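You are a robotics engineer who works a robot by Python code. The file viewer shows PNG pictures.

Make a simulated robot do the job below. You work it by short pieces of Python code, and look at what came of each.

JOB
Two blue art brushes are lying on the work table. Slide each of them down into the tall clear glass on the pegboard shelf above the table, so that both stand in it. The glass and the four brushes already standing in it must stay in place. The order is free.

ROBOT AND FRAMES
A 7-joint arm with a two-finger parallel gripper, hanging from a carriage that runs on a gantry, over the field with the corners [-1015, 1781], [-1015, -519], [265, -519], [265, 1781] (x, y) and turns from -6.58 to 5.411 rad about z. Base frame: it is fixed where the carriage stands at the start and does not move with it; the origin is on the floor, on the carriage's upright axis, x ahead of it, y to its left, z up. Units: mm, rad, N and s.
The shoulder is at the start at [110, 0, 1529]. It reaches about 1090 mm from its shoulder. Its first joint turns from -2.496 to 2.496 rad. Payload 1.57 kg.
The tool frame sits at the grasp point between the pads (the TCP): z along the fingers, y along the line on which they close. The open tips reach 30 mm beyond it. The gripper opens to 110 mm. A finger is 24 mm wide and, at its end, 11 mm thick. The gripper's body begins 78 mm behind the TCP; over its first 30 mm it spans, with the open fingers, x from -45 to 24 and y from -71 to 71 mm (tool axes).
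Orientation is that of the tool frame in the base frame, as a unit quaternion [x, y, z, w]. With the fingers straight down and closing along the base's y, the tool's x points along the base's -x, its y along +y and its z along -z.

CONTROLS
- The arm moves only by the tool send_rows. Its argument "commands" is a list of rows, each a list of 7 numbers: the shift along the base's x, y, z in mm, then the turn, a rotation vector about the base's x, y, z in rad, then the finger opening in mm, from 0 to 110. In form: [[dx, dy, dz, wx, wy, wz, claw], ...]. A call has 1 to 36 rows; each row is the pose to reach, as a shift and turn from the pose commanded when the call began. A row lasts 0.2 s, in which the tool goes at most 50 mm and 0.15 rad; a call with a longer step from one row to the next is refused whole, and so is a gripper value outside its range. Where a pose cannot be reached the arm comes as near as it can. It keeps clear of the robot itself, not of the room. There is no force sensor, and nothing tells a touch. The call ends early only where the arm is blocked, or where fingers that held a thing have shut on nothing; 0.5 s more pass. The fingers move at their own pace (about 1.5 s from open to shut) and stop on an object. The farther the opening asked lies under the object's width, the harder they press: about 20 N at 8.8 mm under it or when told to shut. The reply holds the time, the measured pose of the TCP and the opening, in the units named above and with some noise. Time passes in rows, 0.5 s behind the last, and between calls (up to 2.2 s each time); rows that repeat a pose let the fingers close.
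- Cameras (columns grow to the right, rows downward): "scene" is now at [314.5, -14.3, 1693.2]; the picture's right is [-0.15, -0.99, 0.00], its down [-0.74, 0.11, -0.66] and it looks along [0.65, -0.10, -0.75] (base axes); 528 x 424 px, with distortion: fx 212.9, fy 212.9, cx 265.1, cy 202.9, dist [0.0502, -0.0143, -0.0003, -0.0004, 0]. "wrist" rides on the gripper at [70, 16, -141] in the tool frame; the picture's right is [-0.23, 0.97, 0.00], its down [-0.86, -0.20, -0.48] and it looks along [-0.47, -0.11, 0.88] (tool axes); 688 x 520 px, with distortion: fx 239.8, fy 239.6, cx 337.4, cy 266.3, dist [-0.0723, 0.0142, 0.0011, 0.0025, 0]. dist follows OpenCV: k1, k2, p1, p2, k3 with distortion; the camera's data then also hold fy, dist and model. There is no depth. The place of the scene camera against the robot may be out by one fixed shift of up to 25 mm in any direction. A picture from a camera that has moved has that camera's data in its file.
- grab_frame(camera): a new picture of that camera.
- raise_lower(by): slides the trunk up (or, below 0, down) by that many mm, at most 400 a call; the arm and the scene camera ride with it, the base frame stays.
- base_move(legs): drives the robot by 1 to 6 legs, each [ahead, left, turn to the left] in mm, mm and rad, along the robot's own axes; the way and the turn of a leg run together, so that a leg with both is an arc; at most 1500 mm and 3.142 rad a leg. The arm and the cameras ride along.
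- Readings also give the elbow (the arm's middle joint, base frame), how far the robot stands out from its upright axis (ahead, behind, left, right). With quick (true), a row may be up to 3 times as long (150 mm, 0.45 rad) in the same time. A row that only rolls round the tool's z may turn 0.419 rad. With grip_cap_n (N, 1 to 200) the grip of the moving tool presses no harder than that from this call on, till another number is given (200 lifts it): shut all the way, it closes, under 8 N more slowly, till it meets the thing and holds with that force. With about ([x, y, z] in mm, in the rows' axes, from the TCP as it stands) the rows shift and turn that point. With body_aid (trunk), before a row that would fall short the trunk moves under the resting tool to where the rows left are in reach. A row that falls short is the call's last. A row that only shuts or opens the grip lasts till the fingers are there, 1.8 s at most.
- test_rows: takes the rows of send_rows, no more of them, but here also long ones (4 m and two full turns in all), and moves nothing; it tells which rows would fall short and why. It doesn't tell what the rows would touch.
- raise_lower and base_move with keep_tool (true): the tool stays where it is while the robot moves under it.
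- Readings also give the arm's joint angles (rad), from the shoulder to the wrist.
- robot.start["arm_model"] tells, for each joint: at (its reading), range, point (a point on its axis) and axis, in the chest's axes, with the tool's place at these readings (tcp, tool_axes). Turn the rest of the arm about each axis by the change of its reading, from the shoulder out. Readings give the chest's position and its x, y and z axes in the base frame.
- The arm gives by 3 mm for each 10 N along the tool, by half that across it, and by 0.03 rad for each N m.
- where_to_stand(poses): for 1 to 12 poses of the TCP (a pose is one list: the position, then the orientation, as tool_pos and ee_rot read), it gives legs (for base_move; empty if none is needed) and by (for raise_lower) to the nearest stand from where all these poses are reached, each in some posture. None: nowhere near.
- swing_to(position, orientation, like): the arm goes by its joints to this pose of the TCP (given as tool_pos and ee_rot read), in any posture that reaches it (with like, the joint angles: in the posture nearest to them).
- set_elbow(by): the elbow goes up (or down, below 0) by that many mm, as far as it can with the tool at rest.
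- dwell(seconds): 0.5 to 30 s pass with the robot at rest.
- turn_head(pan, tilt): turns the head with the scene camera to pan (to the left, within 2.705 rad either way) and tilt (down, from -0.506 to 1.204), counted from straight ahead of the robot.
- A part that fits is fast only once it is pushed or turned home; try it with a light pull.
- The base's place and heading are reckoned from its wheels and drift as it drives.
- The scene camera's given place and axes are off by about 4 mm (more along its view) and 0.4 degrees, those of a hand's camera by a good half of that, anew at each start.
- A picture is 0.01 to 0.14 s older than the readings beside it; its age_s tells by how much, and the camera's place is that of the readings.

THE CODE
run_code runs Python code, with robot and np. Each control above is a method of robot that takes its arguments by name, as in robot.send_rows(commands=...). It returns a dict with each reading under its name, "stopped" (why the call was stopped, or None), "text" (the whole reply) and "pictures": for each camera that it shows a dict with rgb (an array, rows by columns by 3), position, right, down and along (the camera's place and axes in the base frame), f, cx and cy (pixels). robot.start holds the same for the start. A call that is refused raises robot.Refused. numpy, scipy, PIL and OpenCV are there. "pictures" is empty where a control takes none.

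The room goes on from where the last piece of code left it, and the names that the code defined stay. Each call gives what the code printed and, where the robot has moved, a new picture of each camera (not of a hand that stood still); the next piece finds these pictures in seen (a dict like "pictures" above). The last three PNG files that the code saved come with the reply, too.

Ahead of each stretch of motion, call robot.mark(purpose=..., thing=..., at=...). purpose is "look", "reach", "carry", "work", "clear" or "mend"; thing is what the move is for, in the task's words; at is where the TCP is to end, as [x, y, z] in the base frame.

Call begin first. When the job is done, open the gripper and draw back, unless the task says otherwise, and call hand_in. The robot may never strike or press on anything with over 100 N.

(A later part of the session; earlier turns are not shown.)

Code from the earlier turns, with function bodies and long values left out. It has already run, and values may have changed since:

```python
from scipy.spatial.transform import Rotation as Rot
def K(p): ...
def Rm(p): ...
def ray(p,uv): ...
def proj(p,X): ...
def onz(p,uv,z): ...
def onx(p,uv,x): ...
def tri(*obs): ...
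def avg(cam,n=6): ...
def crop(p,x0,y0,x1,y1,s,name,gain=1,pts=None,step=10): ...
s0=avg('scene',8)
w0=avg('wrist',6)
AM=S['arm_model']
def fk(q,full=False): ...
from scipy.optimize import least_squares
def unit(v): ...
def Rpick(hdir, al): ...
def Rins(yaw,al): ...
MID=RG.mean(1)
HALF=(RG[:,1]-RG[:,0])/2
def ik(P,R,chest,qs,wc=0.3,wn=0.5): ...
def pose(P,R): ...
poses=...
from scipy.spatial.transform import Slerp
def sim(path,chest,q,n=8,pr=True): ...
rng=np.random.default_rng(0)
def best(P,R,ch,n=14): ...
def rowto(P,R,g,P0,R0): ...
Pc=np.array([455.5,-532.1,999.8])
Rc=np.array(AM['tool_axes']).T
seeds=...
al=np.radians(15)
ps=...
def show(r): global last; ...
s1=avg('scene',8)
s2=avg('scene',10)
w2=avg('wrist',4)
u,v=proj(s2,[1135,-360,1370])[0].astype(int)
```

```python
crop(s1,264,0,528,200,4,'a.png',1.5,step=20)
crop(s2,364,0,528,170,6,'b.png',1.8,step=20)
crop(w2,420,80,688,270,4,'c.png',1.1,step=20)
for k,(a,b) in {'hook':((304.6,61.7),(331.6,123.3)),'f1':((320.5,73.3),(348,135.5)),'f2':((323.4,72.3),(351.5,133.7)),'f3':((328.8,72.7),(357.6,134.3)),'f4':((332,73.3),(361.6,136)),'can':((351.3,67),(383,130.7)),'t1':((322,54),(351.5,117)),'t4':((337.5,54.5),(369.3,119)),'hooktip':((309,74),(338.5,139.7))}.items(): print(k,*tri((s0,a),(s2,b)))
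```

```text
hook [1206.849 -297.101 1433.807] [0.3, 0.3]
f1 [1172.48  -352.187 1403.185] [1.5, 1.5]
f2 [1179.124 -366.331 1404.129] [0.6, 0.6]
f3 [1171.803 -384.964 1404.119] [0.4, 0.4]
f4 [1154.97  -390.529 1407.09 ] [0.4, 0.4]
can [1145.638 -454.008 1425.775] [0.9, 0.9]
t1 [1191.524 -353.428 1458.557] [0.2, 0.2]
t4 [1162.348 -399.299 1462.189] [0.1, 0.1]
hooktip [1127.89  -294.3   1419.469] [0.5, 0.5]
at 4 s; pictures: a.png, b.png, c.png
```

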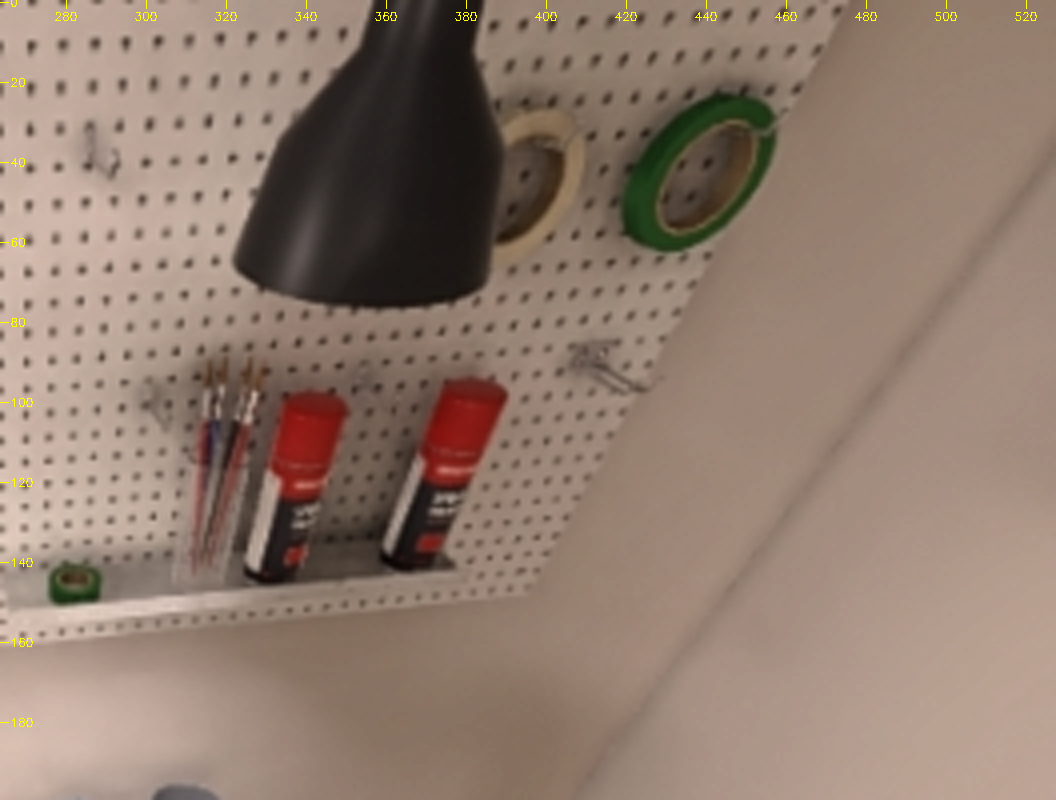

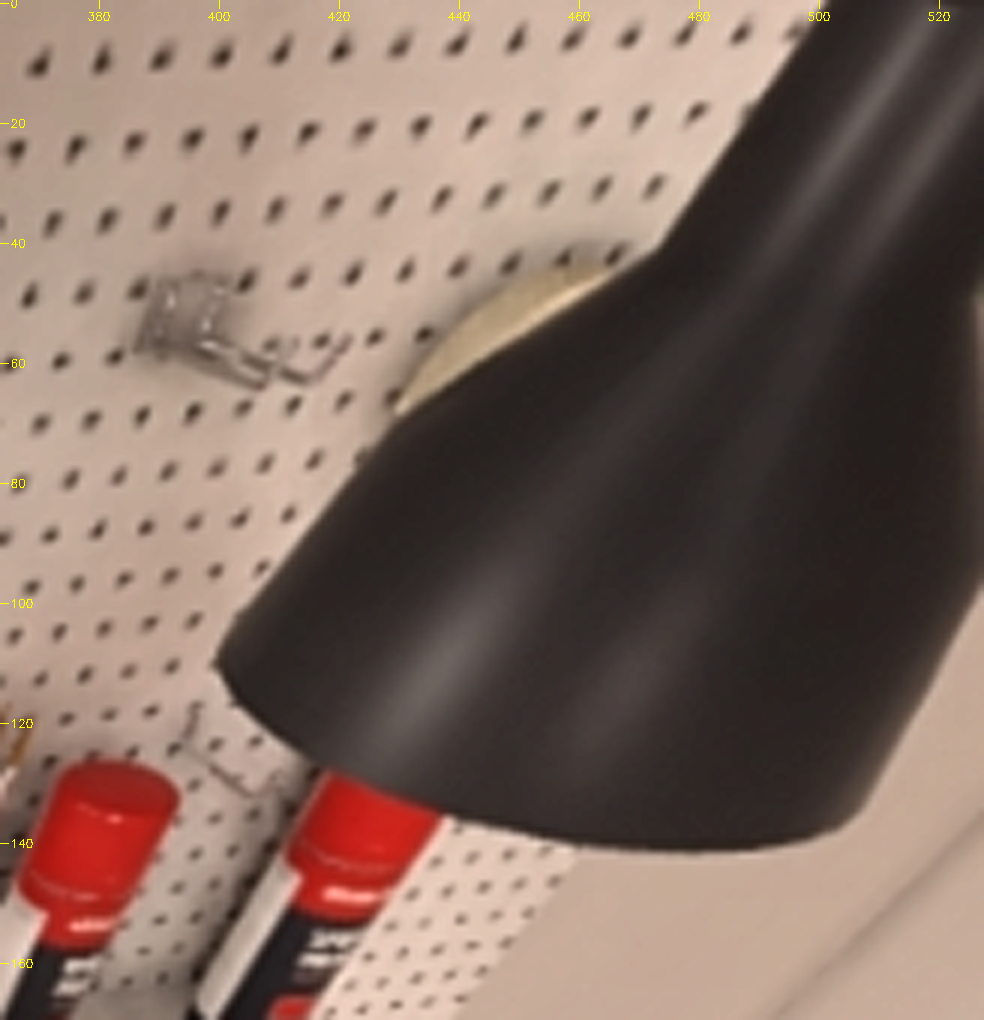

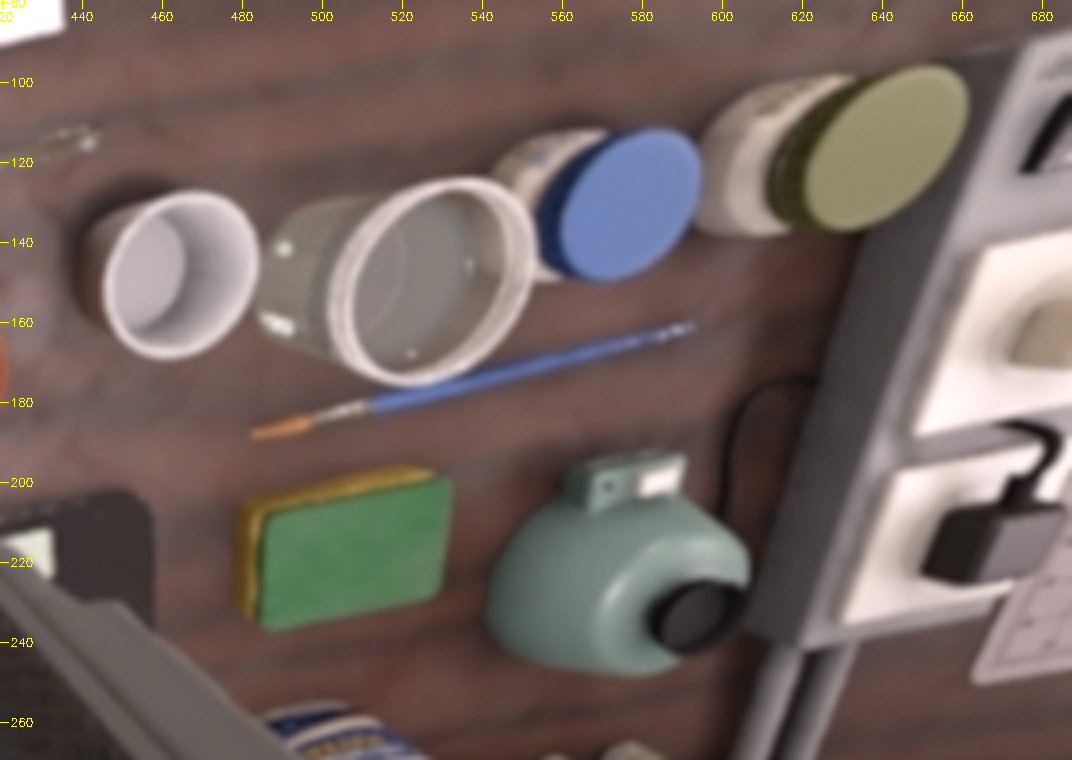

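```python
th=np.linspace(0,2*np.pi,721)
def circ(c,r,n=(0,0)):
    R=Rot.from_rotvec([n[0],n[1],0]).as_matrix()
    return np.array(c)+r*np.c_[np.cos(th),np.sin(th),0*th]@R.T
def cres(x,obs,tilt=False):
    C=circ(x[:3],x[3],x[4:6] if tilt else (0,0)); out=[]
    for p,pts in obs:
        uv=proj(p,C); a=uv[:-1];d=uv[1:]-a
        for q in pts:
            t=np.clip(((q-a)*d).sum(1)/((d*d).sum(1)+1e-12),0,1); out.append(np.linalg.norm(a+d*t[:,None]-q,axis=1).min())
    return np.array(out)
lob=[(s1,[(322,65),(328,71),(342,75),(360,76.5),(378,74.5),(385,70.5)]),(s2,[(399.5,110),(405,119.5),(418,128),(437,135.3),(460,140.3),(480,141.7),(498,139),(506.5,134)])]
for tilt in (False,True):
    s=least_squares(cres,[900,-350,1640,80]+([0,0] if tilt else []),args=(lob,tilt),x_scale=[1,1,1,1]+([.01,.01] if tilt else [])); print(s.x,np.abs(s.fun).max())
print('neck',tri((s1,(368,10)),(s2,(500,44))))
gob=[(s0,[(315,83.2),(317.5,85.2),(324,86.3),(331,86),(333,84.5)]),(s2,[(343.3,143.5),(344,146),(348,148.5),(355,150.3),(360.5,149.3),(362.2,146.5),(353,140)])]
s=least_squares(cres,[1155,-370,1375,32],args=(gob,)); print(s.x,s.fun)
# table features by the hand camera alone
for k,(a,b) in {'b2tip':((537,310.5),(482,188.3)),'bluelid':((632,280.5),(577,130.3)),'jar':((584.5,304.5),(529.7,149.7)),'paperFL':((496,233.8),(435.8,87))}.items(): print(k,*tri((w0,a),(w2,b)))
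print(tri((w2,(593.5,161)),(s0,(246.5,263.5))),tri((w2,(511.5,180.8)),(s0,(277.5,258))))
```

```text
[ 826.317 -287.168 1646.581   68.135] 0.8142270492815256
[ 825.549 -287.584 1645.199   67.423   -0.       0.026] 0.5147902330465018
neck (array([ 824.015, -286.445, 1735.644]), [0.5, 0.5])
[1152.233 -367.249 1376.641   32.347] [0.582 0.149 0.326 0.182 0.179 0.275 0.086 0.373 0.026 0.169 0.205 0.116]
b2tip [ 773.236 -199.53   771.861] [8.7, 8.7]
bluelid [695.853 -74.991 818.879] [0.9, 0.9]
jar [ 707.222 -169.97   841.159] [0.3, 0.3]
paperFL [ 584.241 -286.716  764.474] [0.9, 0.9]
(array([762.63 ,   5.016, 776.74 ]), [3.2, 3.2]) (array([ 774.734, -142.723,  760.141]), [1.9, 1.9])
at 4 s; pictures: none, as the robot has not moved
```

```python
ch=np.array(last['chest position']); qc=np.array(last['joint angles'])
e1=onz(s0,(236,313.3),776); t1=onz(s0,(291.5,337),776); h1=unit(e1-t1); g1=e1-h1*150
R1=Rpick(h1,np.radians(10)); Ppre=g1-R1[:,2]*150; print(e1,t1,g1,Ppre)
qp,e=ik(Ppre,R1,ch,MID+HALF*np.array(seeds[0]),wc=2,wn=.05); print(e,(qp-MID)/HALF)
for t in np.linspace(0,1,11):
    P,R,pts=fk(qc+(qp-qc)*t,True); print(P+ch,R[:,2],pts[3]+ch,pts[5]+ch)
```

```text
[560.898  63.329 776.   ] [ 452.569 -132.758  776.   ] [488.363 -67.967 776.   ] [475.768 -90.767 923.721]
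0.02747006287418016 [ 0.2   -0.421  0.744  0.851  0.356 -0.787  0.722]
[ 698.119 -483.011 1112.795] [-0.003 -0.001 -1.   ] [ 631.148 -285.101 1450.853] [ 698.705 -482.689 1345.794]
[ 681.104 -527.342 1091.272] [-0.014 -0.125 -0.992] [ 617.148 -288.165 1400.101] [ 684.455 -498.11  1322.407]
[ 666.977 -557.333 1073.264] [-0.019 -0.236 -0.971] [ 594.315 -287.789 1351.583] [ 671.499 -502.232 1299.609]
[ 657.299 -569.848 1055.264] [-0.01  -0.324 -0.946] [ 563.383 -283.631 1307.001] [ 659.711 -494.307 1275.665]
[ 651.173 -562.372 1034.024] [ 0.015 -0.38  -0.925] [ 525.38  -275.514 1267.922] [ 647.706 -473.868 1249.533]
[ 645.424 -533.15  1007.842] [ 0.052 -0.396 -0.917] [ 481.581 -263.439 1235.722] [ 633.197 -440.793 1221.406]
[ 635.385 -481.447  977.559] [ 0.094 -0.369 -0.925] [ 433.463 -247.597 1211.543] [ 613.586 -395.445 1193.006]
[ 616.127 -407.913  946.975] [ 0.127 -0.296 -0.947] [ 382.642 -228.368 1196.248] [ 586.632 -338.875 1167.548]
[ 583.782 -314.965  922.501] [ 0.14  -0.18  -0.974] [ 330.816 -206.315 1190.392] [ 551.075 -273.014 1149.348]
[ 536.648 -207.073  912.101] [ 0.127 -0.027 -0.992] [ 279.691 -182.165 1194.203] [ 507.049 -200.803 1143.128]
[475.768 -90.773 923.698] [ 0.084  0.152 -0.985] [ 230.926 -156.784 1207.57 ] [ 456.204 -126.186 1153.158]
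at 4 s; pictures: none, as the robot has not moved
```

```python
robot.mark(purpose='reach',thing='near blue art brush',at=list(map(float,g1-R1[:,2]*30)))
show(robot.swing_to(position=list(map(float,Ppre)),orientation=pose(Ppre,R1)[3:],like=list(map(float,qp))))
def avg(cam,n=6):
    rs=[robot.grab_frame(camera=cam) for i in range(n)]; ps=[r['pictures'][cam] for r in rs]
    p=dict(ps[0]); p['rgb']=np.mean([q['rgb'].astype(float) for q in ps],0).round().astype(np.uint8)
    for k in('position','right','down','along'): p[k]=np.mean([q[k] for q in ps],0)
    rr=[r for r in rs if 'tool_pos' in r] or [last]
    p['P']=np.mean([r['tool_pos'] for r in rr],0); p['R']=Rot.from_quat([r['ee_rot'] for r in rr]).mean().as_matrix()
    return p
w3=avg('wrist'); s3=avg('scene'); print(w3['P'],w3['R'].T@(w3['position']-w3['P']))
crop(w3,200,0,500,300,3,'a.png',1.1,pts=proj(w3,[e1,g1,t1]),step=20)
```

```text
{'stopped': None, 'tool_pos': [476.9, -92.4, 924.5], 'ee_rot': [0.859, 0.504, 0.076, -0.043], 'gripper_width': 110.1, 'chest position': [243.1, 49.6, 1557.5], 'robot x, y, heading': [242.4, 52.8, -0.001], 'elbow': [247.2, -52.4, 1204.4]}
qn [ 0.506 -0.442  0.845  0.99   0.403 -0.851  0.567]
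[476.9 -92.4 924.5] [  70.501   15.776 -138.909]
at 10 s; pictures: scene, wrist, a.png
```

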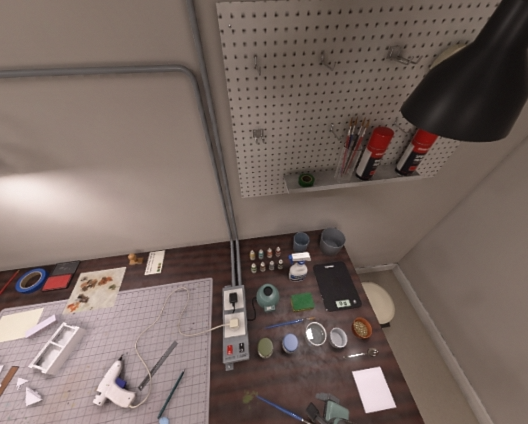

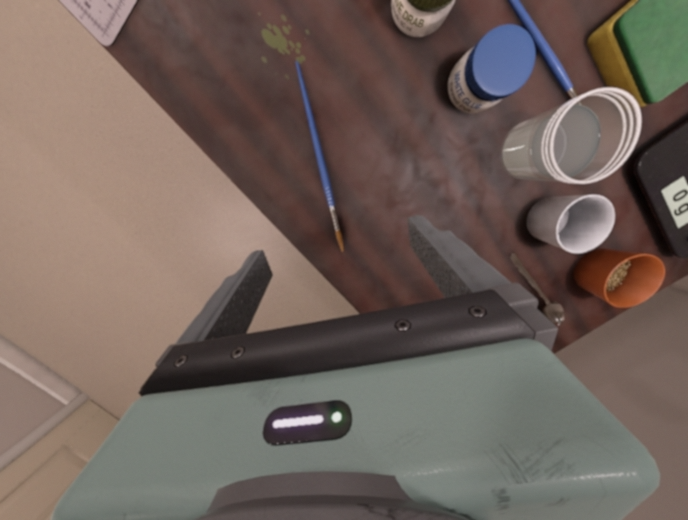

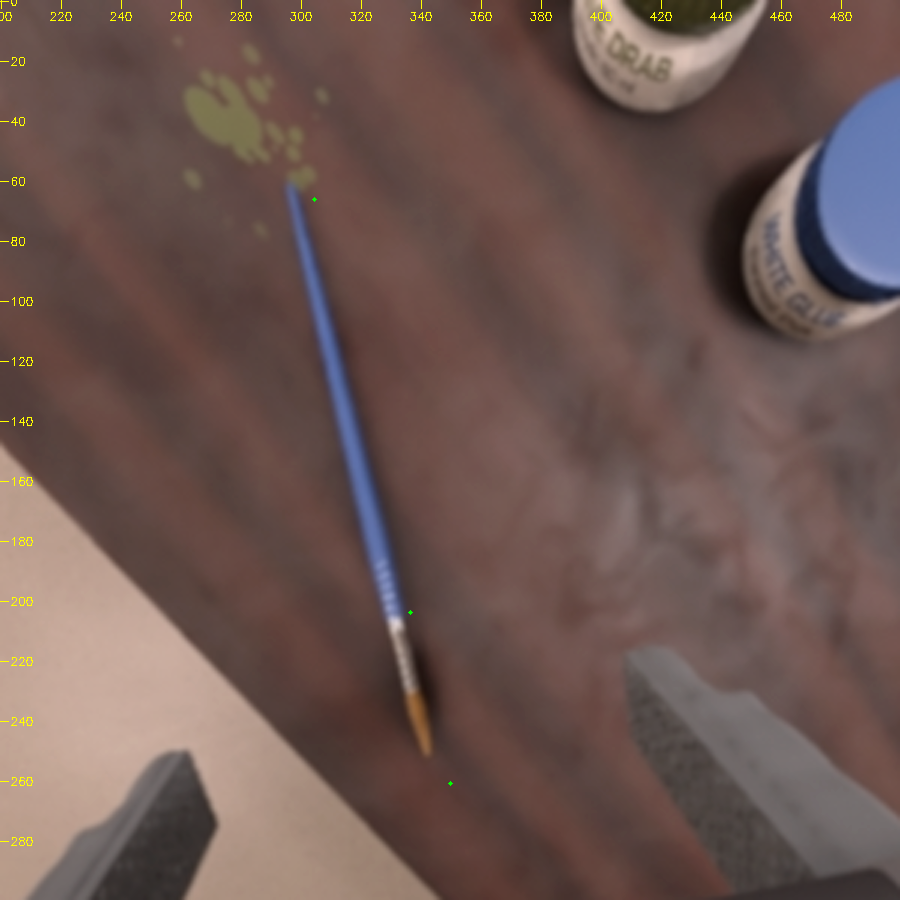

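```python
print('tip',tri((w0,(617.5,133)),(w3,(342.3,251.3))),tri((s0,(291.5,337)),(w3,(342.3,251.3))))
print('ferr',tri((w0,(650.5,147)),(w3,(331,205.5))))
print('bluelid',tri((w0,(632,280.5)),(w3,(503,61)),(w2,(577,130.3))))
crop(w3,440,0,688,330,3.2 and 3,'a.png',1.1,step=20)
crop(s3,235,285,405,424,6,'b.png',1.3)
tp=[w3['P']+w3['R']@np.array([x,y,30]) for x in(-12,0,12) for y in(-55,55)]
crop(w3,200,190,500,330,4,'c.png',1.3,pts=proj(w3,tp),step=20)
```

```text
tip (array([ 456.011, -119.463,  769.277]), [3.7, 3.7]) (array([ 452.731, -126.728,  765.218]), [7.5, 7.5])
ferr (array([485.494, -66.342, 770.854]), [4.2, 4.2])
bluelid (array([695.685, -72.006, 815.172]), [2.9, 3.4, 1.3])
at 10 s; pictures: a.png, b.png, c.png
```

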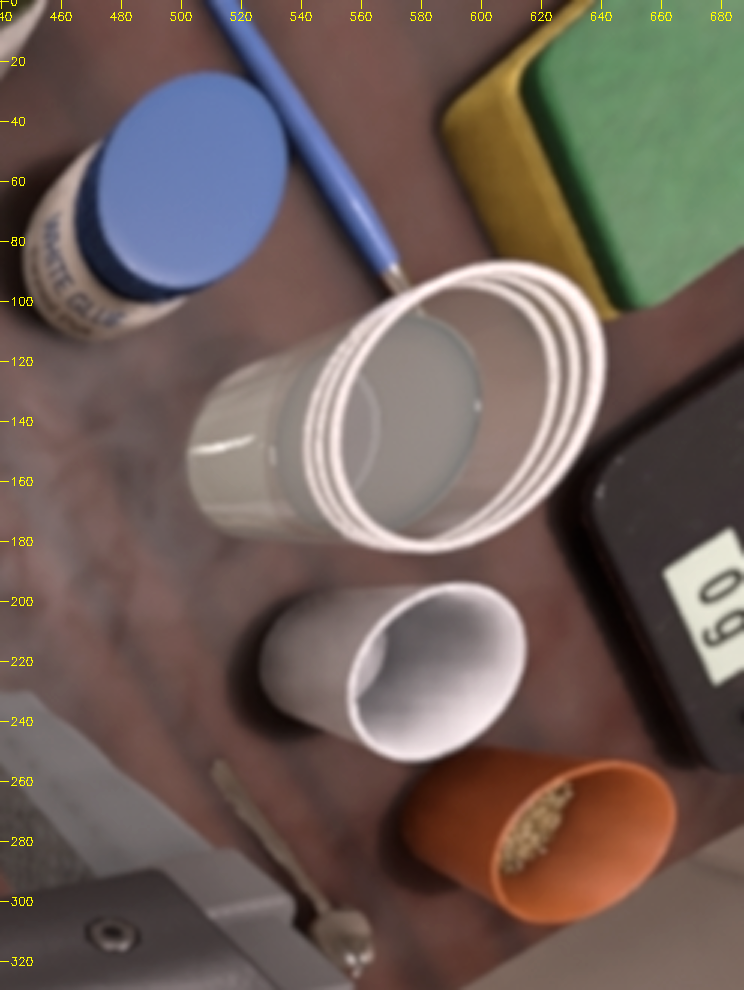

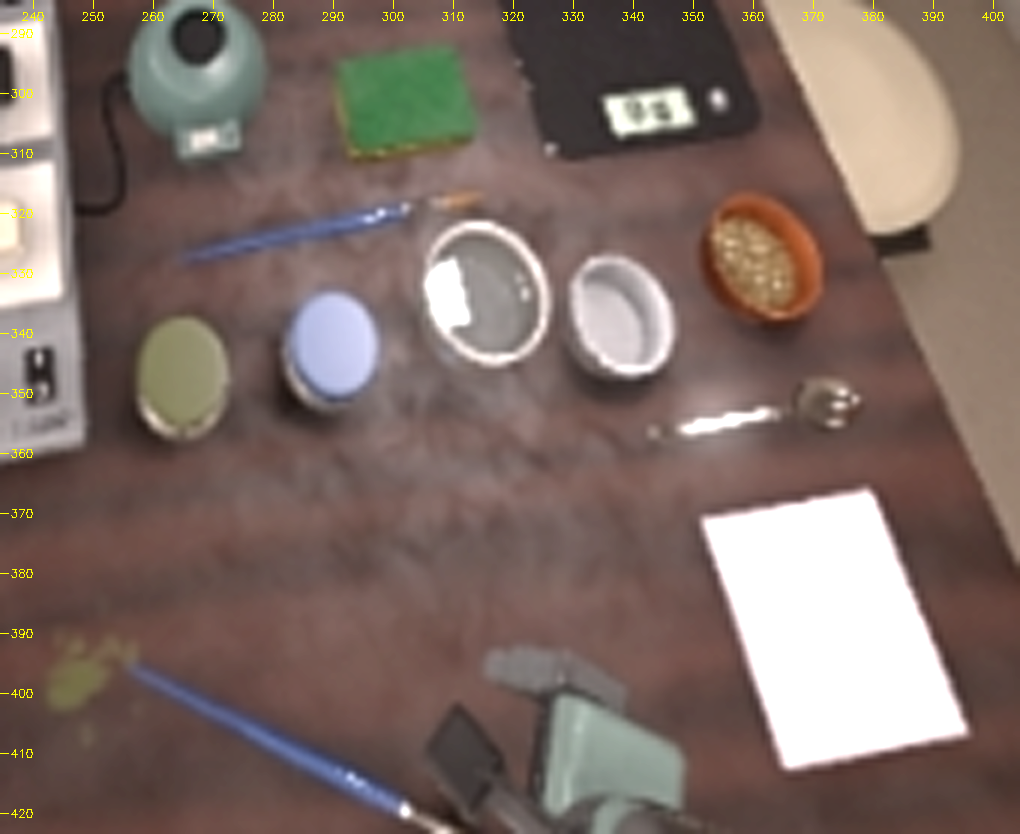

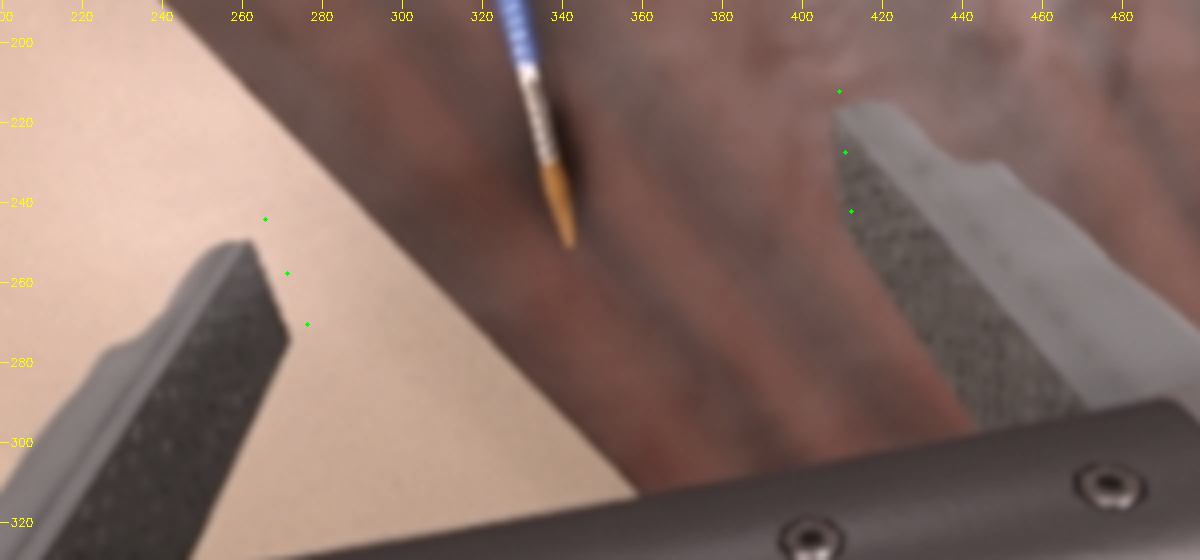

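```python
cmdP=Ppre.copy(); cmdR=R1.copy(); cmdG=110.
def plan(way,v=35,w=0.12,ease=True):
    # way: list of (P,R,g); polyline sampled with gentle start and stop
    pts=[(cmdP,cmdR,cmdG)]+[(np.array(P,float),R,g) for P,R,g in way]
    c=[max(np.linalg.norm(b[0]-a[0])/v,Rot.from_matrix(b[1]@a[1].T).magnitude()/w,1e-3) for a,b in zip(pts,pts[1:])]
    cs=np.r_[0,np.cumsum(c)]; n=int(np.ceil(cs[-1]+(1 if ease else 0)))
    wt=np.ones(n)
    if ease and n>2: wt[0]=wt[-1]=.5
    ss=np.cumsum(wt)/wt.sum()*cs[-1]; rows=[]
    sl=Slerp(cs,Rot.from_matrix([p[1] for p in pts]))
    for s in np.minimum(ss,cs[-1]):
        P=np.array([np.interp(s,cs,[p[0][k] for p in pts]) for k in range(3)])
        rows.append(rowto(P,sl(s).as_matrix(),np.interp(s,cs,[p[2] for p in pts]),cmdP,cmdR))
    return rows
def send(rows,**kw):
    global cmdP,cmdR,cmdG
    r=robot.send_rows(commands=rows,**kw); show(r); l=np.array(rows[-1])
    cmdP=cmdP+l[:3]; cmdR=Rot.from_rotvec(l[3:6]).as_matrix()@cmdR; cmdG=l[6]
    print('cmd',cmdP,'err',np.array(r['tool_pos'])-cmdP,(Rot.from_quat(r['ee_rot'])*Rot.from_matrix(cmdR).inv()).as_rotvec())
    if r['stopped']: print(r['text'])
    return r
def test(rows): 
    t=robot.test_rows(commands=rows)['text']; print(len(rows),t); return 'would fall short' not in t
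e1=onz(w3,(296.3,60.5),769); t1=onz(w3,(342.3,251.3),771); f1=onz(w3,(331,205.5),770); h1=unit((e1-t1)*[1,1,0])
print(e1,f1,t1,np.linalg.norm(e1-f1),np.linalg.norm(e1-t1))
g1=e1-h1*147; R1=Rpick(h1,np.radians(10))
rows=plan([(g1-R1[:,2]*62,R1,30)],v=20)
if test(rows): send(rows)
w4=avg('wrist'); s4=avg('scene')
crop(w4,220,0,460,330,3,'a.png',1.1,pts=proj(w4,[e1,f1,t1]),step=20)
```

```text
[559.177  76.309 769.   ] [481.416 -65.126 770.   ] [ 452.803 -118.133  771.   ] 161.40563998854907 221.64662183648323
6 every row is in reach
{'stopped': None, 'tool_pos': [481.9, -61.8, 829.8], 'ee_rot': [0.857, 0.507, 0.075, -0.047], 'gripper_width': 29.8, 'chest position': [243.1, 49.7, 1557.3], 'robot x, y, heading': [242.4, 52.9, -0.001], 'elbow': [256.9, -49.1, 1161.9]}
qn [ 0.294 -0.531  0.659  0.771  0.306 -0.715  0.582]
cmd [483.458 -62.099 830.058] err [-1.558  0.299 -0.258] [ 0.005  0.003 -0.001]
at 11 s; pictures: scene, wrist, a.png
```

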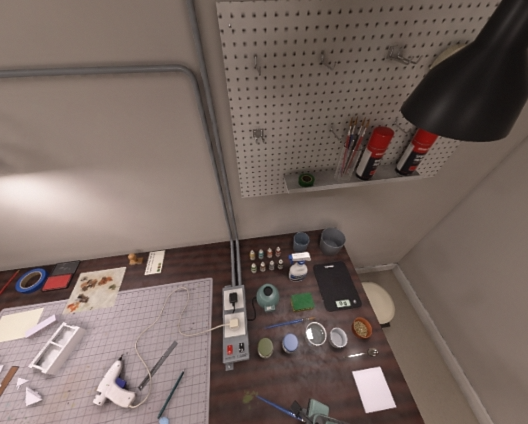

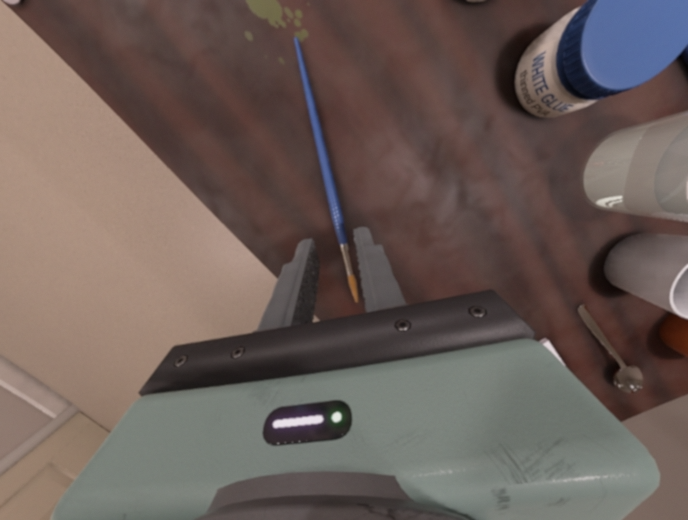

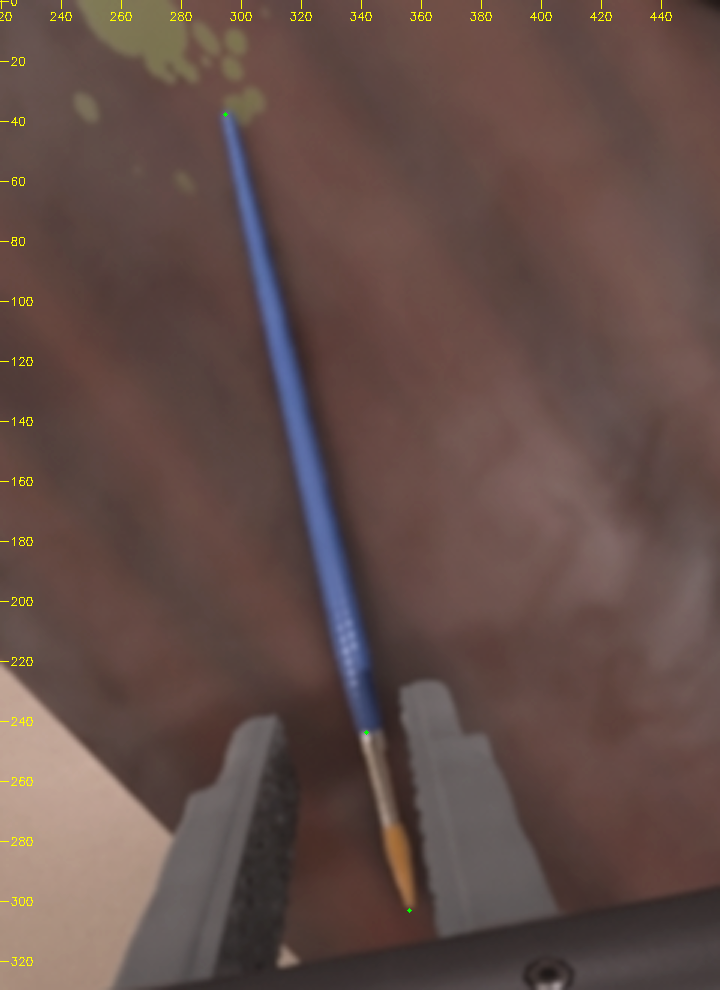

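```python
PIC={'s0':s0,'w0':w0,'w2':w2,'w3':w3,'w4':w4,'s3':s3}
OBS={'b1end':{'w3':(296.3,60.5),'w4':(295.7,37),'s0':(236,313.3),'s3':(256,395.3)},
'b1fer':{'w3':(331,205.5),'w4':(343.3,243.7),'w0':(650.5,147),'s0':(275,330),'s3':(300.8,419)},
'b1bri':{'w3':(337.2,230.3),'w4':(350.8,274.2),'w0':(634.5,139.5),'s0':(284,333.6)},
'b1tip':{'w3':(342.3,251.3),'w4':(357.2,301.8),'w0':(617.5,133)},
'dot':{'w3':(263.5,59),'w4':(248.3,35.2),'s0':(229,322.2),'s3':(249,407.5)},
'dot2':{'w3':(298,44.5),'w4':(298.3,13.5)},'dot3':{'w3':(286,76),'w4':(281,60.2)},
'paperFL':{'s0':(323.8,295.4),'w0':(496,233.8),'w2':(435.8,87),'s3':(351.3,370.6)},
'paperNL':{'s0':(333.6,326.2),'w0':(500.8,166),'s3':(365.3,412.8)},
'spoon':{'w0':(502,253.5),'w2':(445,114),'w3':(511.8,253),'w4':(580,305),'s3':(342.5,356.6)},
'b2fer':{'w2':(511.5,180.8),'w3':(569.5,88.5),'s3':(301.3,319.6),'s0':(277.5,258)},
'b2end':{'w2':(593.5,161),'s3':(264.3,328),'s0':(246.5,263.5)},
'b2tip':{'w2':(482,188.3),'s3':(315,317.4)},
'hook':{'s0':(304.6,61.7),'s3':(331.6,123.3)},
}
TOOLOBS=[('w3',(12,-55,30),(262,249.3)),('w3',(-12,-55,30),(272,275)),('w3',(12,55,30),(407.5,216.5)),('w4',(12,-15,30),(312,237.8)),('w4',(12,15,30),(353,228.5))]
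FLAT=['dot','dot2','dot3','paperFL','paperNL']
def corr(p,cam,x,first=False,extra=None):
    p=dict(p); R=Rm(p); pos=np.array(p['position'],float)
    if cam=='s': pos=pos+x[0:3]; R=R@Rot.from_rotvec(x[3:6]).as_matrix()
    else: pos=pos+R@x[6:9]; R=R@Rot.from_rotvec(x[9:12]).as_matrix()
    if first:
        Rz=Rot.from_rotvec([0,0,x[14]]).as_matrix(); pos=Rz@pos+[x[12],x[13],0]; R=Rz@R
    if extra is not None: pos=pos+extra[:3]; R=Rot.from_rotvec(extra[3:]).as_matrix()@R
    p['position']=pos; p['right'],p['down'],p['along']=R.T; return p
def bundle(pr=True):
    global CAL,XP,CP,ZT
    names=list(OBS); pn=list(PIC)
    sig=np.r_[[14]*3,[.007]*3,[2.5]*3,[.004]*3,4,4,.005,np.tile([.6]*3+[.002]*3,len(pn))]; n0=len(sig)
    X0=np.concatenate([tri(*[(PIC[k],uv) for k,uv in OBS[n].items()])[0] for n in names])
    def cams(x): return {k:corr(PIC[k],k[0],x,k in('s0','w0','s1','w1'),x[15+6*i:21+6*i]) for i,k in enumerate(pn)}
    def f(y):
        x=y[:n0]*sig; C=cams(x); X=dict(zip(names,y[n0:-1].reshape(-1,3))); r=[y[:n0]]
        for k in pn:
            ns=[n for n in names if k in OBS[n]]
            if ns: r.append(((proj(C[k],[X[n] for n in ns])-[OBS[n][k] for n in ns])/.5).ravel())
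        for k,t,uv in TOOLOBS: r.append((proj(C[k],PIC[k]['P']+PIC[k]['R']@t)[0]-uv)/(2 if k[0]=='w' else .8))
        r.append(np.array([X[n][2]-y[-1] for n in FLAT])/.3)
        return np.concatenate(r)
    s=least_squares(f,np.r_[np.zeros(n0),X0,766],diff_step=None,jac='2-point',loss='soft_l1',f_scale=2)
    CAL=s.x[:n0]*sig; CP=cams(CAL); XP=dict(zip(names,s.x[n0:-1].reshape(-1,3))); ZT=s.x[-1]
    cov=np.linalg.inv(s.jac.T@s.jac); print('cal',CAL[:15],'zt',ZT,'+-',cov[-1,-1]**.5,'cost',s.cost)
    if pr:
        for n in names: print(n,XP[n],{k:round(float(np.linalg.norm(proj(CP[k],XP[n])[0]-uv)),1) for k,uv in OBS[n].items()})
        print([(proj(CP[k],PIC[k]['P']+PIC[k]['R']@t)[0]-uv).round(1) for k,t,uv in TOOLOBS])
bundle()
for n in('b1end','b1fer','b1tip'): print(n,w4['R'].T@(XP[n]-w4['P']))
crop(w4,560,285,660,405,7,'a.png',1.2)
```

```text
cal [ 0.339 12.361 -4.852  0.001 -0.003 -0.003  1.283 -3.009  0.139  0.003  0.002 -0.001  0.665 -1.413  0.001] zt 765.645126918562 +- 2.768189180221389 cost 23.733393036368387
b1end [563.397  77.994 767.49 ] {'w3': 0.1, 'w4': 0.2, 's0': 0.3, 's3': 0.5}
b1fer [485.802 -64.247 768.193] {'w3': 0.4, 'w4': 0.4, 'w0': 0.6, 's0': 0.2, 's3': 0.2}
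b1bri [470.98  -91.407 768.067] {'w3': 0.5, 'w4': 0.6, 'w0': 0.2, 's0': 1.0}
b1tip [ 456.812 -117.373  766.501] {'w3': 0.2, 'w4': 0.2, 'w0': 0.1}
dot [538.439 105.555 765.641] {'w3': 0.0, 'w4': 0.1, 's0': 0.1, 's3': 0.1}
dot2 [575.473  88.552 765.643] {'w3': 0.1, 'w4': 0.1}
dot3 [544.78   75.817 765.645] {'w3': 0.1, 'w4': 0.1}
paperFL [ 580.299 -285.172  765.643] {'s0': 0.2, 'w0': 0.1, 'w2': 0.2, 's3': 0.1}
paperNL [ 469.15  -285.578  765.654] {'s0': 0.2, 'w0': 0.2, 's3': 0.2}
spoon [ 624.634 -269.948  762.983] {'w0': 0.9, 'w2': 0.3, 'w3': 0.2, 'w4': 0.2, 's3': 0.2}
b2fer [ 770.225 -142.93   767.609] {'w2': 0.4, 'w3': 0.2, 's3': 0.3, 's0': 3.5}
b2end [763.443  19.237 768.084] {'w2': 0.0, 's3': 0.1, 's0': 0.1}
b2tip [ 771.245 -204.479  770.357] {'w2': 0.1, 's3': 0.3}
hook [1206.346 -280.049 1431.287] {'s0': 0.1, 's3': 0.1}
[array([ 1. , -0.1]), array([1.8, 0.4]), array([-0.6,  0.9]), array([-0.2, -0.6]), array([-2., -0.])]
b1end [148.243   4.464  89.838]
b1fer [-11.123   4.876  60.573]
b1tip [-70.994   5.031  51.567]
at 11 s; pictures: a.png
```

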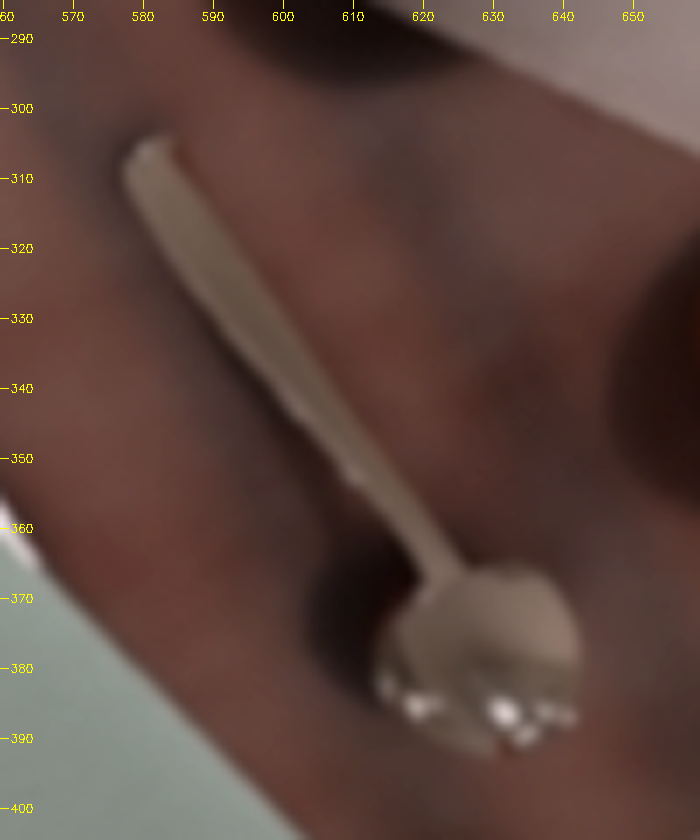

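```python
del OBS['b2fer']['s0']
e1,f1=XP['b1end'],XP['b1fer']; h1=unit((e1-XP['b1tip'])*[1,1,0]); R1=Rpick(h1,np.radians(10))
g1=e1-h1*146; g1[2]=767
rows=plan([(g1-R1[:,2]*30,R1,24)],v=9)
send(rows)
w5=avg('wrist')
c5=corr(w5,'w',CAL)
print(w5['R'].T@(w5['position']-w5['P']),w4['R'].T@(w4['position']-w4['P']), cmdR.T@(w5['position']-cmdP))
crop(w5,230,0,430,330,3,'a.png',1.2,pts=proj(c5,[XP[k] for k in('b1end','b1fer','dot','dot3','b1bri')]),step=20)
crop(w5,290,200,400,320,8,'b.png',1.5)
print(proj(c5,[XP[k] for k in('b1end','b1fer','dot','dot3','b1bri','spoon')]))
```

```text
{'stopped': None, 'tool_pos': [490.9, -55.0, 797.4], 'ee_rot': [0.858, 0.507, 0.075, -0.044], 'gripper_width': 23.7, 'chest position': [243.1, 49.7, 1557.3], 'robot x, y, heading': [242.4, 52.8, -0.001], 'elbow': [269.4, -40.7, 1138.2]}
qn [ 0.229 -0.529  0.533  0.693  0.264 -0.682  0.582]
cmd [490.979 -54.746 796.544] err [-0.079 -0.254  0.856] [-0.001 -0.    -0.004]
[  70.014   16.962 -139.473] [  69.964   17.142 -139.732] [  69.906   17.111 -140.349]
[[281.956  26.595]
 [339.337 266.672]
 [225.679  24.654]
 [264.745  54.581]
 [347.741 301.361]
 [603.651 332.117]]
at 13 s; pictures: scene, wrist, a.png, b.png
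```

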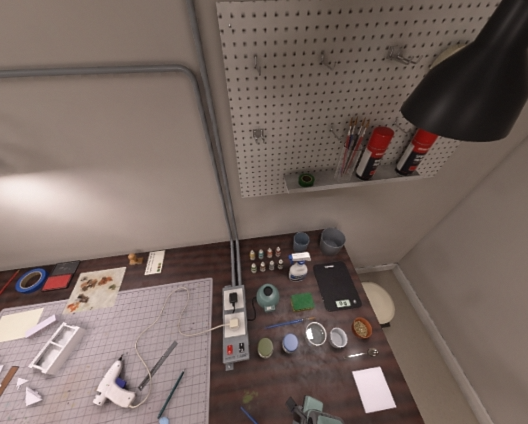

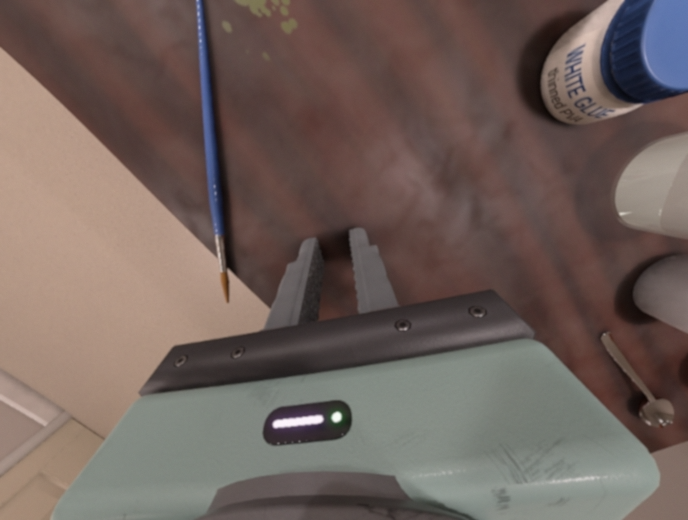

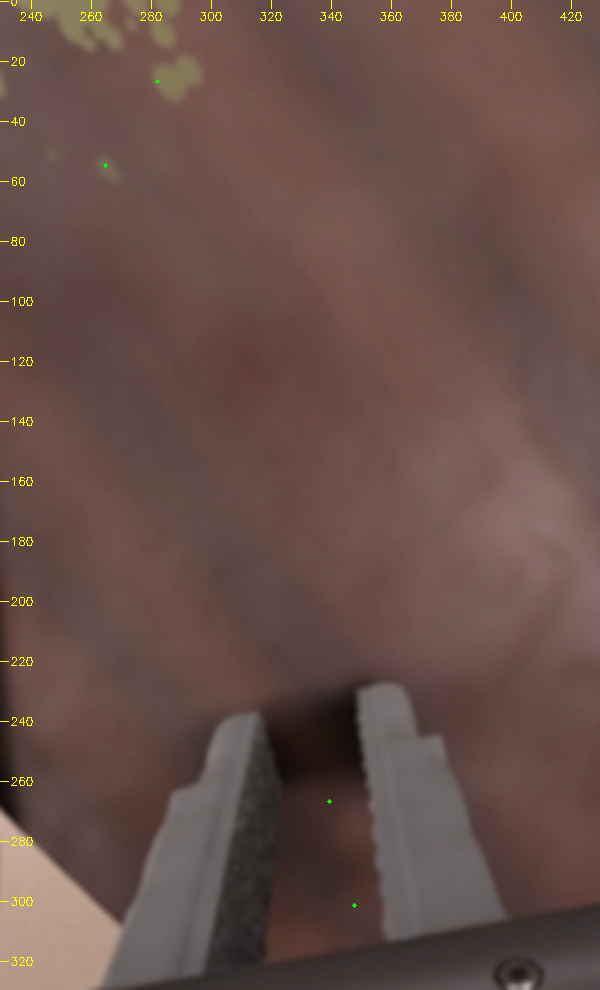

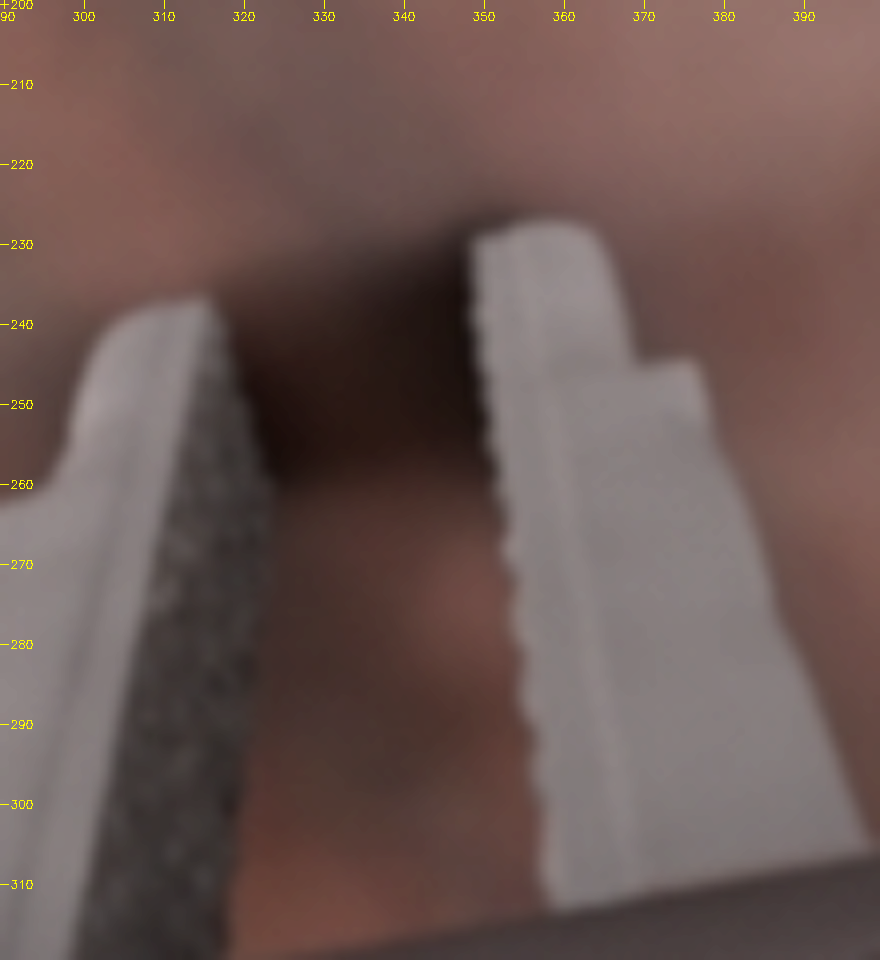

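```python
w5b=avg('wrist'); s5=avg('scene')
print(np.abs(w5b['rgb'].astype(int)-w5['rgb'])[0:310,180:240].max(), last['text'])
crop(w5b,150,0,330,320,3,'a.png',1.2,step=20)
crop(s5,215,370,345,424,8,'b.png',1.3)
crop(w5b,190,200,270,310,8,'c.png',1.2)
```

```text
2 clock: 12.8
tool_pos: [490.9, -55.0, 797.4]
ee_rot: [0.858, 0.507, 0.075, -0.044]
gripper_width: 23.7
joint angles: [0.564, -0.168, 0.335, 0.501, 0.756, -0.464, 1.747]
elbow: [269.4, -40.7, 1138.2]
joints allow a turn about the tool's z of: [2.967, -5.411]
trunk travel left (down, up): [-577.0, 18.0]
robot x, y, heading: [242.4, 52.8, -0.001]
stands out: [333.0, 140.0, 119.0, 199.0]
chest position: [243.1, 49.7, 1557.3]
chest axes: [[1.0, -0.0031, 0.0], [0.0031, 1.0, 0.0], [0.0, 0.0, 1.0]]
head pan, tilt: [-0.15, 0.85]
at 13 s; pictures: a.png, b.png, c.png
```

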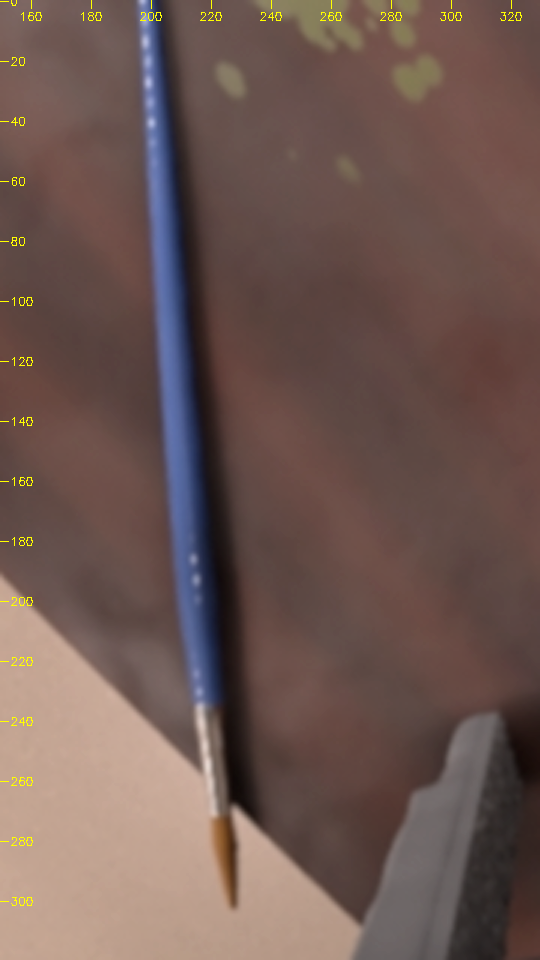

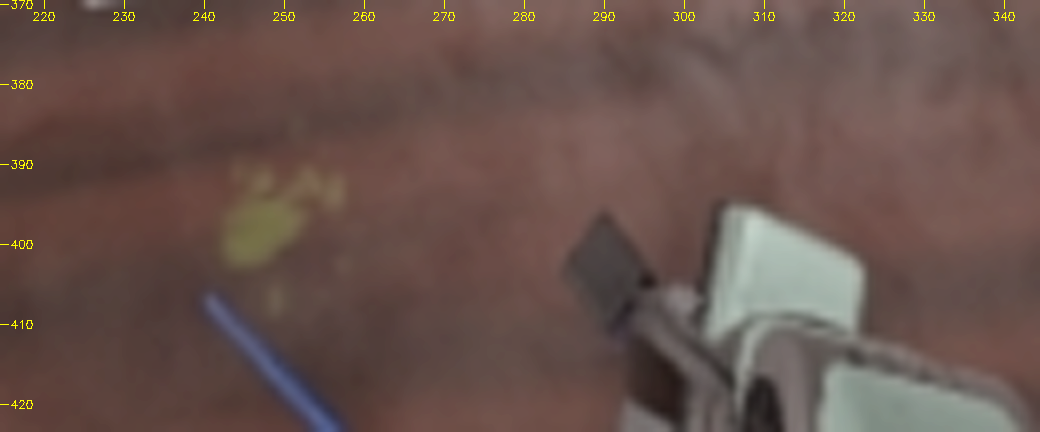

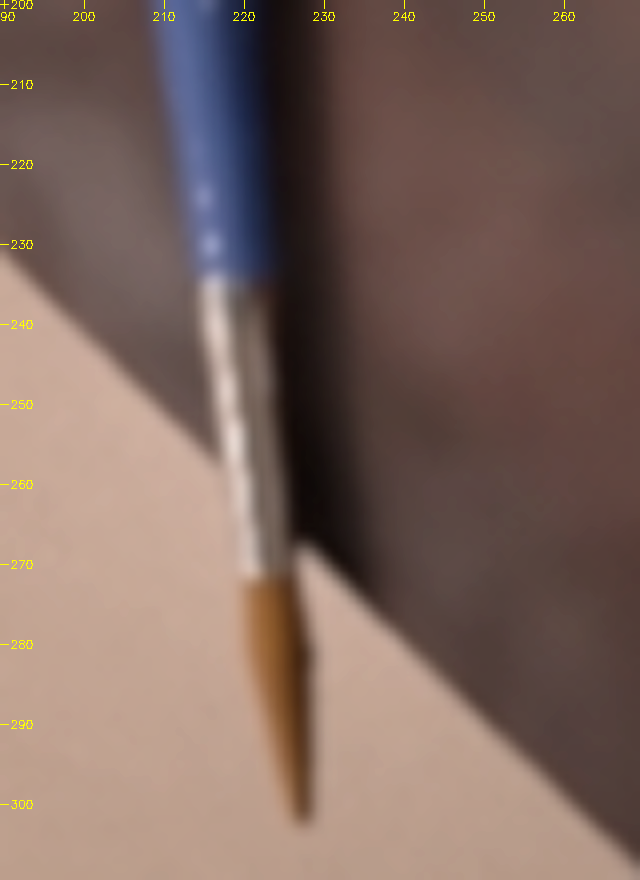

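```python
PIC['w5']=w5b; PIC['s5']=s5
OBS['dot'].update(w5=(226.3,26),s5=(249,407.3)); OBS['dot3']['w5']=(265.3,55.7)
bundle(False)
c5=CP['w5']; zb=ZT+4
f1=onz(c5,(218.8,234.4),zb); t1=onz(c5,(227.3,302.4),zb); m1=onz(c5,(199.6,10),zb-1.5); e1s=onz(CP['s5'],(240.3,406.3),zb-2)
h1=unit((m1-t1)*[1,1,0]); e1=f1+h1*162
print(f1,t1,m1,e1s,e1,h1,np.linalg.norm(f1-t1),'edge',onz(c5,(190,231),ZT),onz(c5,(269,307),ZT))
g1=f1+h1*17; g1[2]=767; R1=Rpick(h1,np.radians(10)); Pg=g1-R1[:,2]*30
rows=plan([(cmdP+(Pg-cmdP)*.2+[0,0,28],cmdR,32),(Pg+[0,0,26],R1,44)],v=20)
test(rows+[rowto(Pg,R1,44,cmdP,cmdR)]); print(Pg)
test(rows+[rowto(Pg,R1,44,cmdP,cmdR),rowto(Pg+[30,-20,80],R1,44,cmdP,cmdR)])
```

```text
cal [ 1.283 12.045 -5.539  0.    -0.004 -0.003  1.222 -3.165  0.179  0.003  0.002 -0.     0.408 -1.684  0.001] zt 764.584577155091 +- 2.7302701456069505 cost 12.645136105441562
[432.655  17.759 768.585] [391.939 -24.919 768.585] [532.257 122.25  767.085] [545.508 135.65  766.585] [544.445 135.007 768.585] [ 0.69   0.724 -0.   ] 58.984936299391144 edge [414.267  36.942 764.585] [414.436 -52.312 764.585]
8 every row is in reach
[440.791  26.292 796.544]
9 every row is in reach
at 13 s; pictures: scene, wrist
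```

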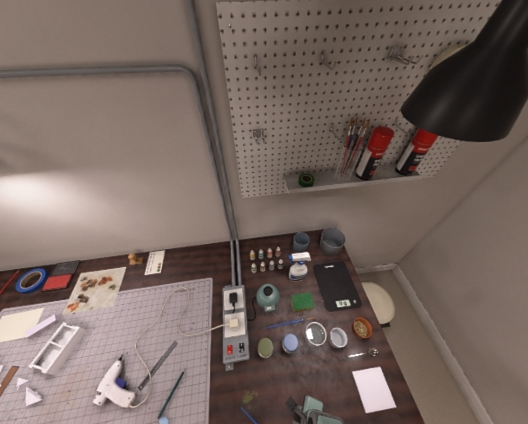

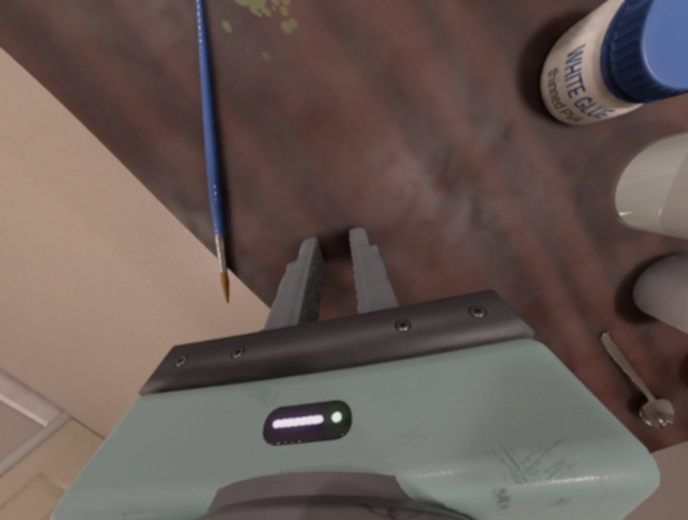

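```python
robot.mark(purpose='mend',thing='near blue art brush',at=list(map(float,Pg)))
send(rows)
w6=avg('wrist'); c6=corr(w6,'w',CAL)
print(proj(c6,[f1,t1,e1,XP['dot'],XP['dot3'],XP['dot2']]))
crop(w6,230,0,450,330,3,'a.png',1.2,pts=proj(c6,[f1,t1,e1,XP['dot'],XP['dot3'],XP['dot2']]),step=20)
```

```text
{'stopped': None, 'tool_pos': [441.2, 27.2, 824.2], 'ee_rot': [0.916, 0.393, 0.079, -0.032], 'gripper_width': 42.9, 'chest position': [243.1, 49.6, 1557.8], 'robot x, y, heading': [242.4, 52.8, -0.001], 'elbow': [208.1, 45.2, 1158.3]}
qn [ 0.281 -0.715  0.484  0.863  0.198 -0.667  0.672]
cmd [440.791  26.292 822.544] err [0.409 0.908 1.656] [-0.005  0.     0.001]
[[338.945 257.959]
 [352.45  315.653]
 [289.895  47.08 ]
 [319.695  81.07 ]
 [357.521  96.983]
 [367.442  47.156]]
at 15 s; pictures: scene, wrist, a.png
```

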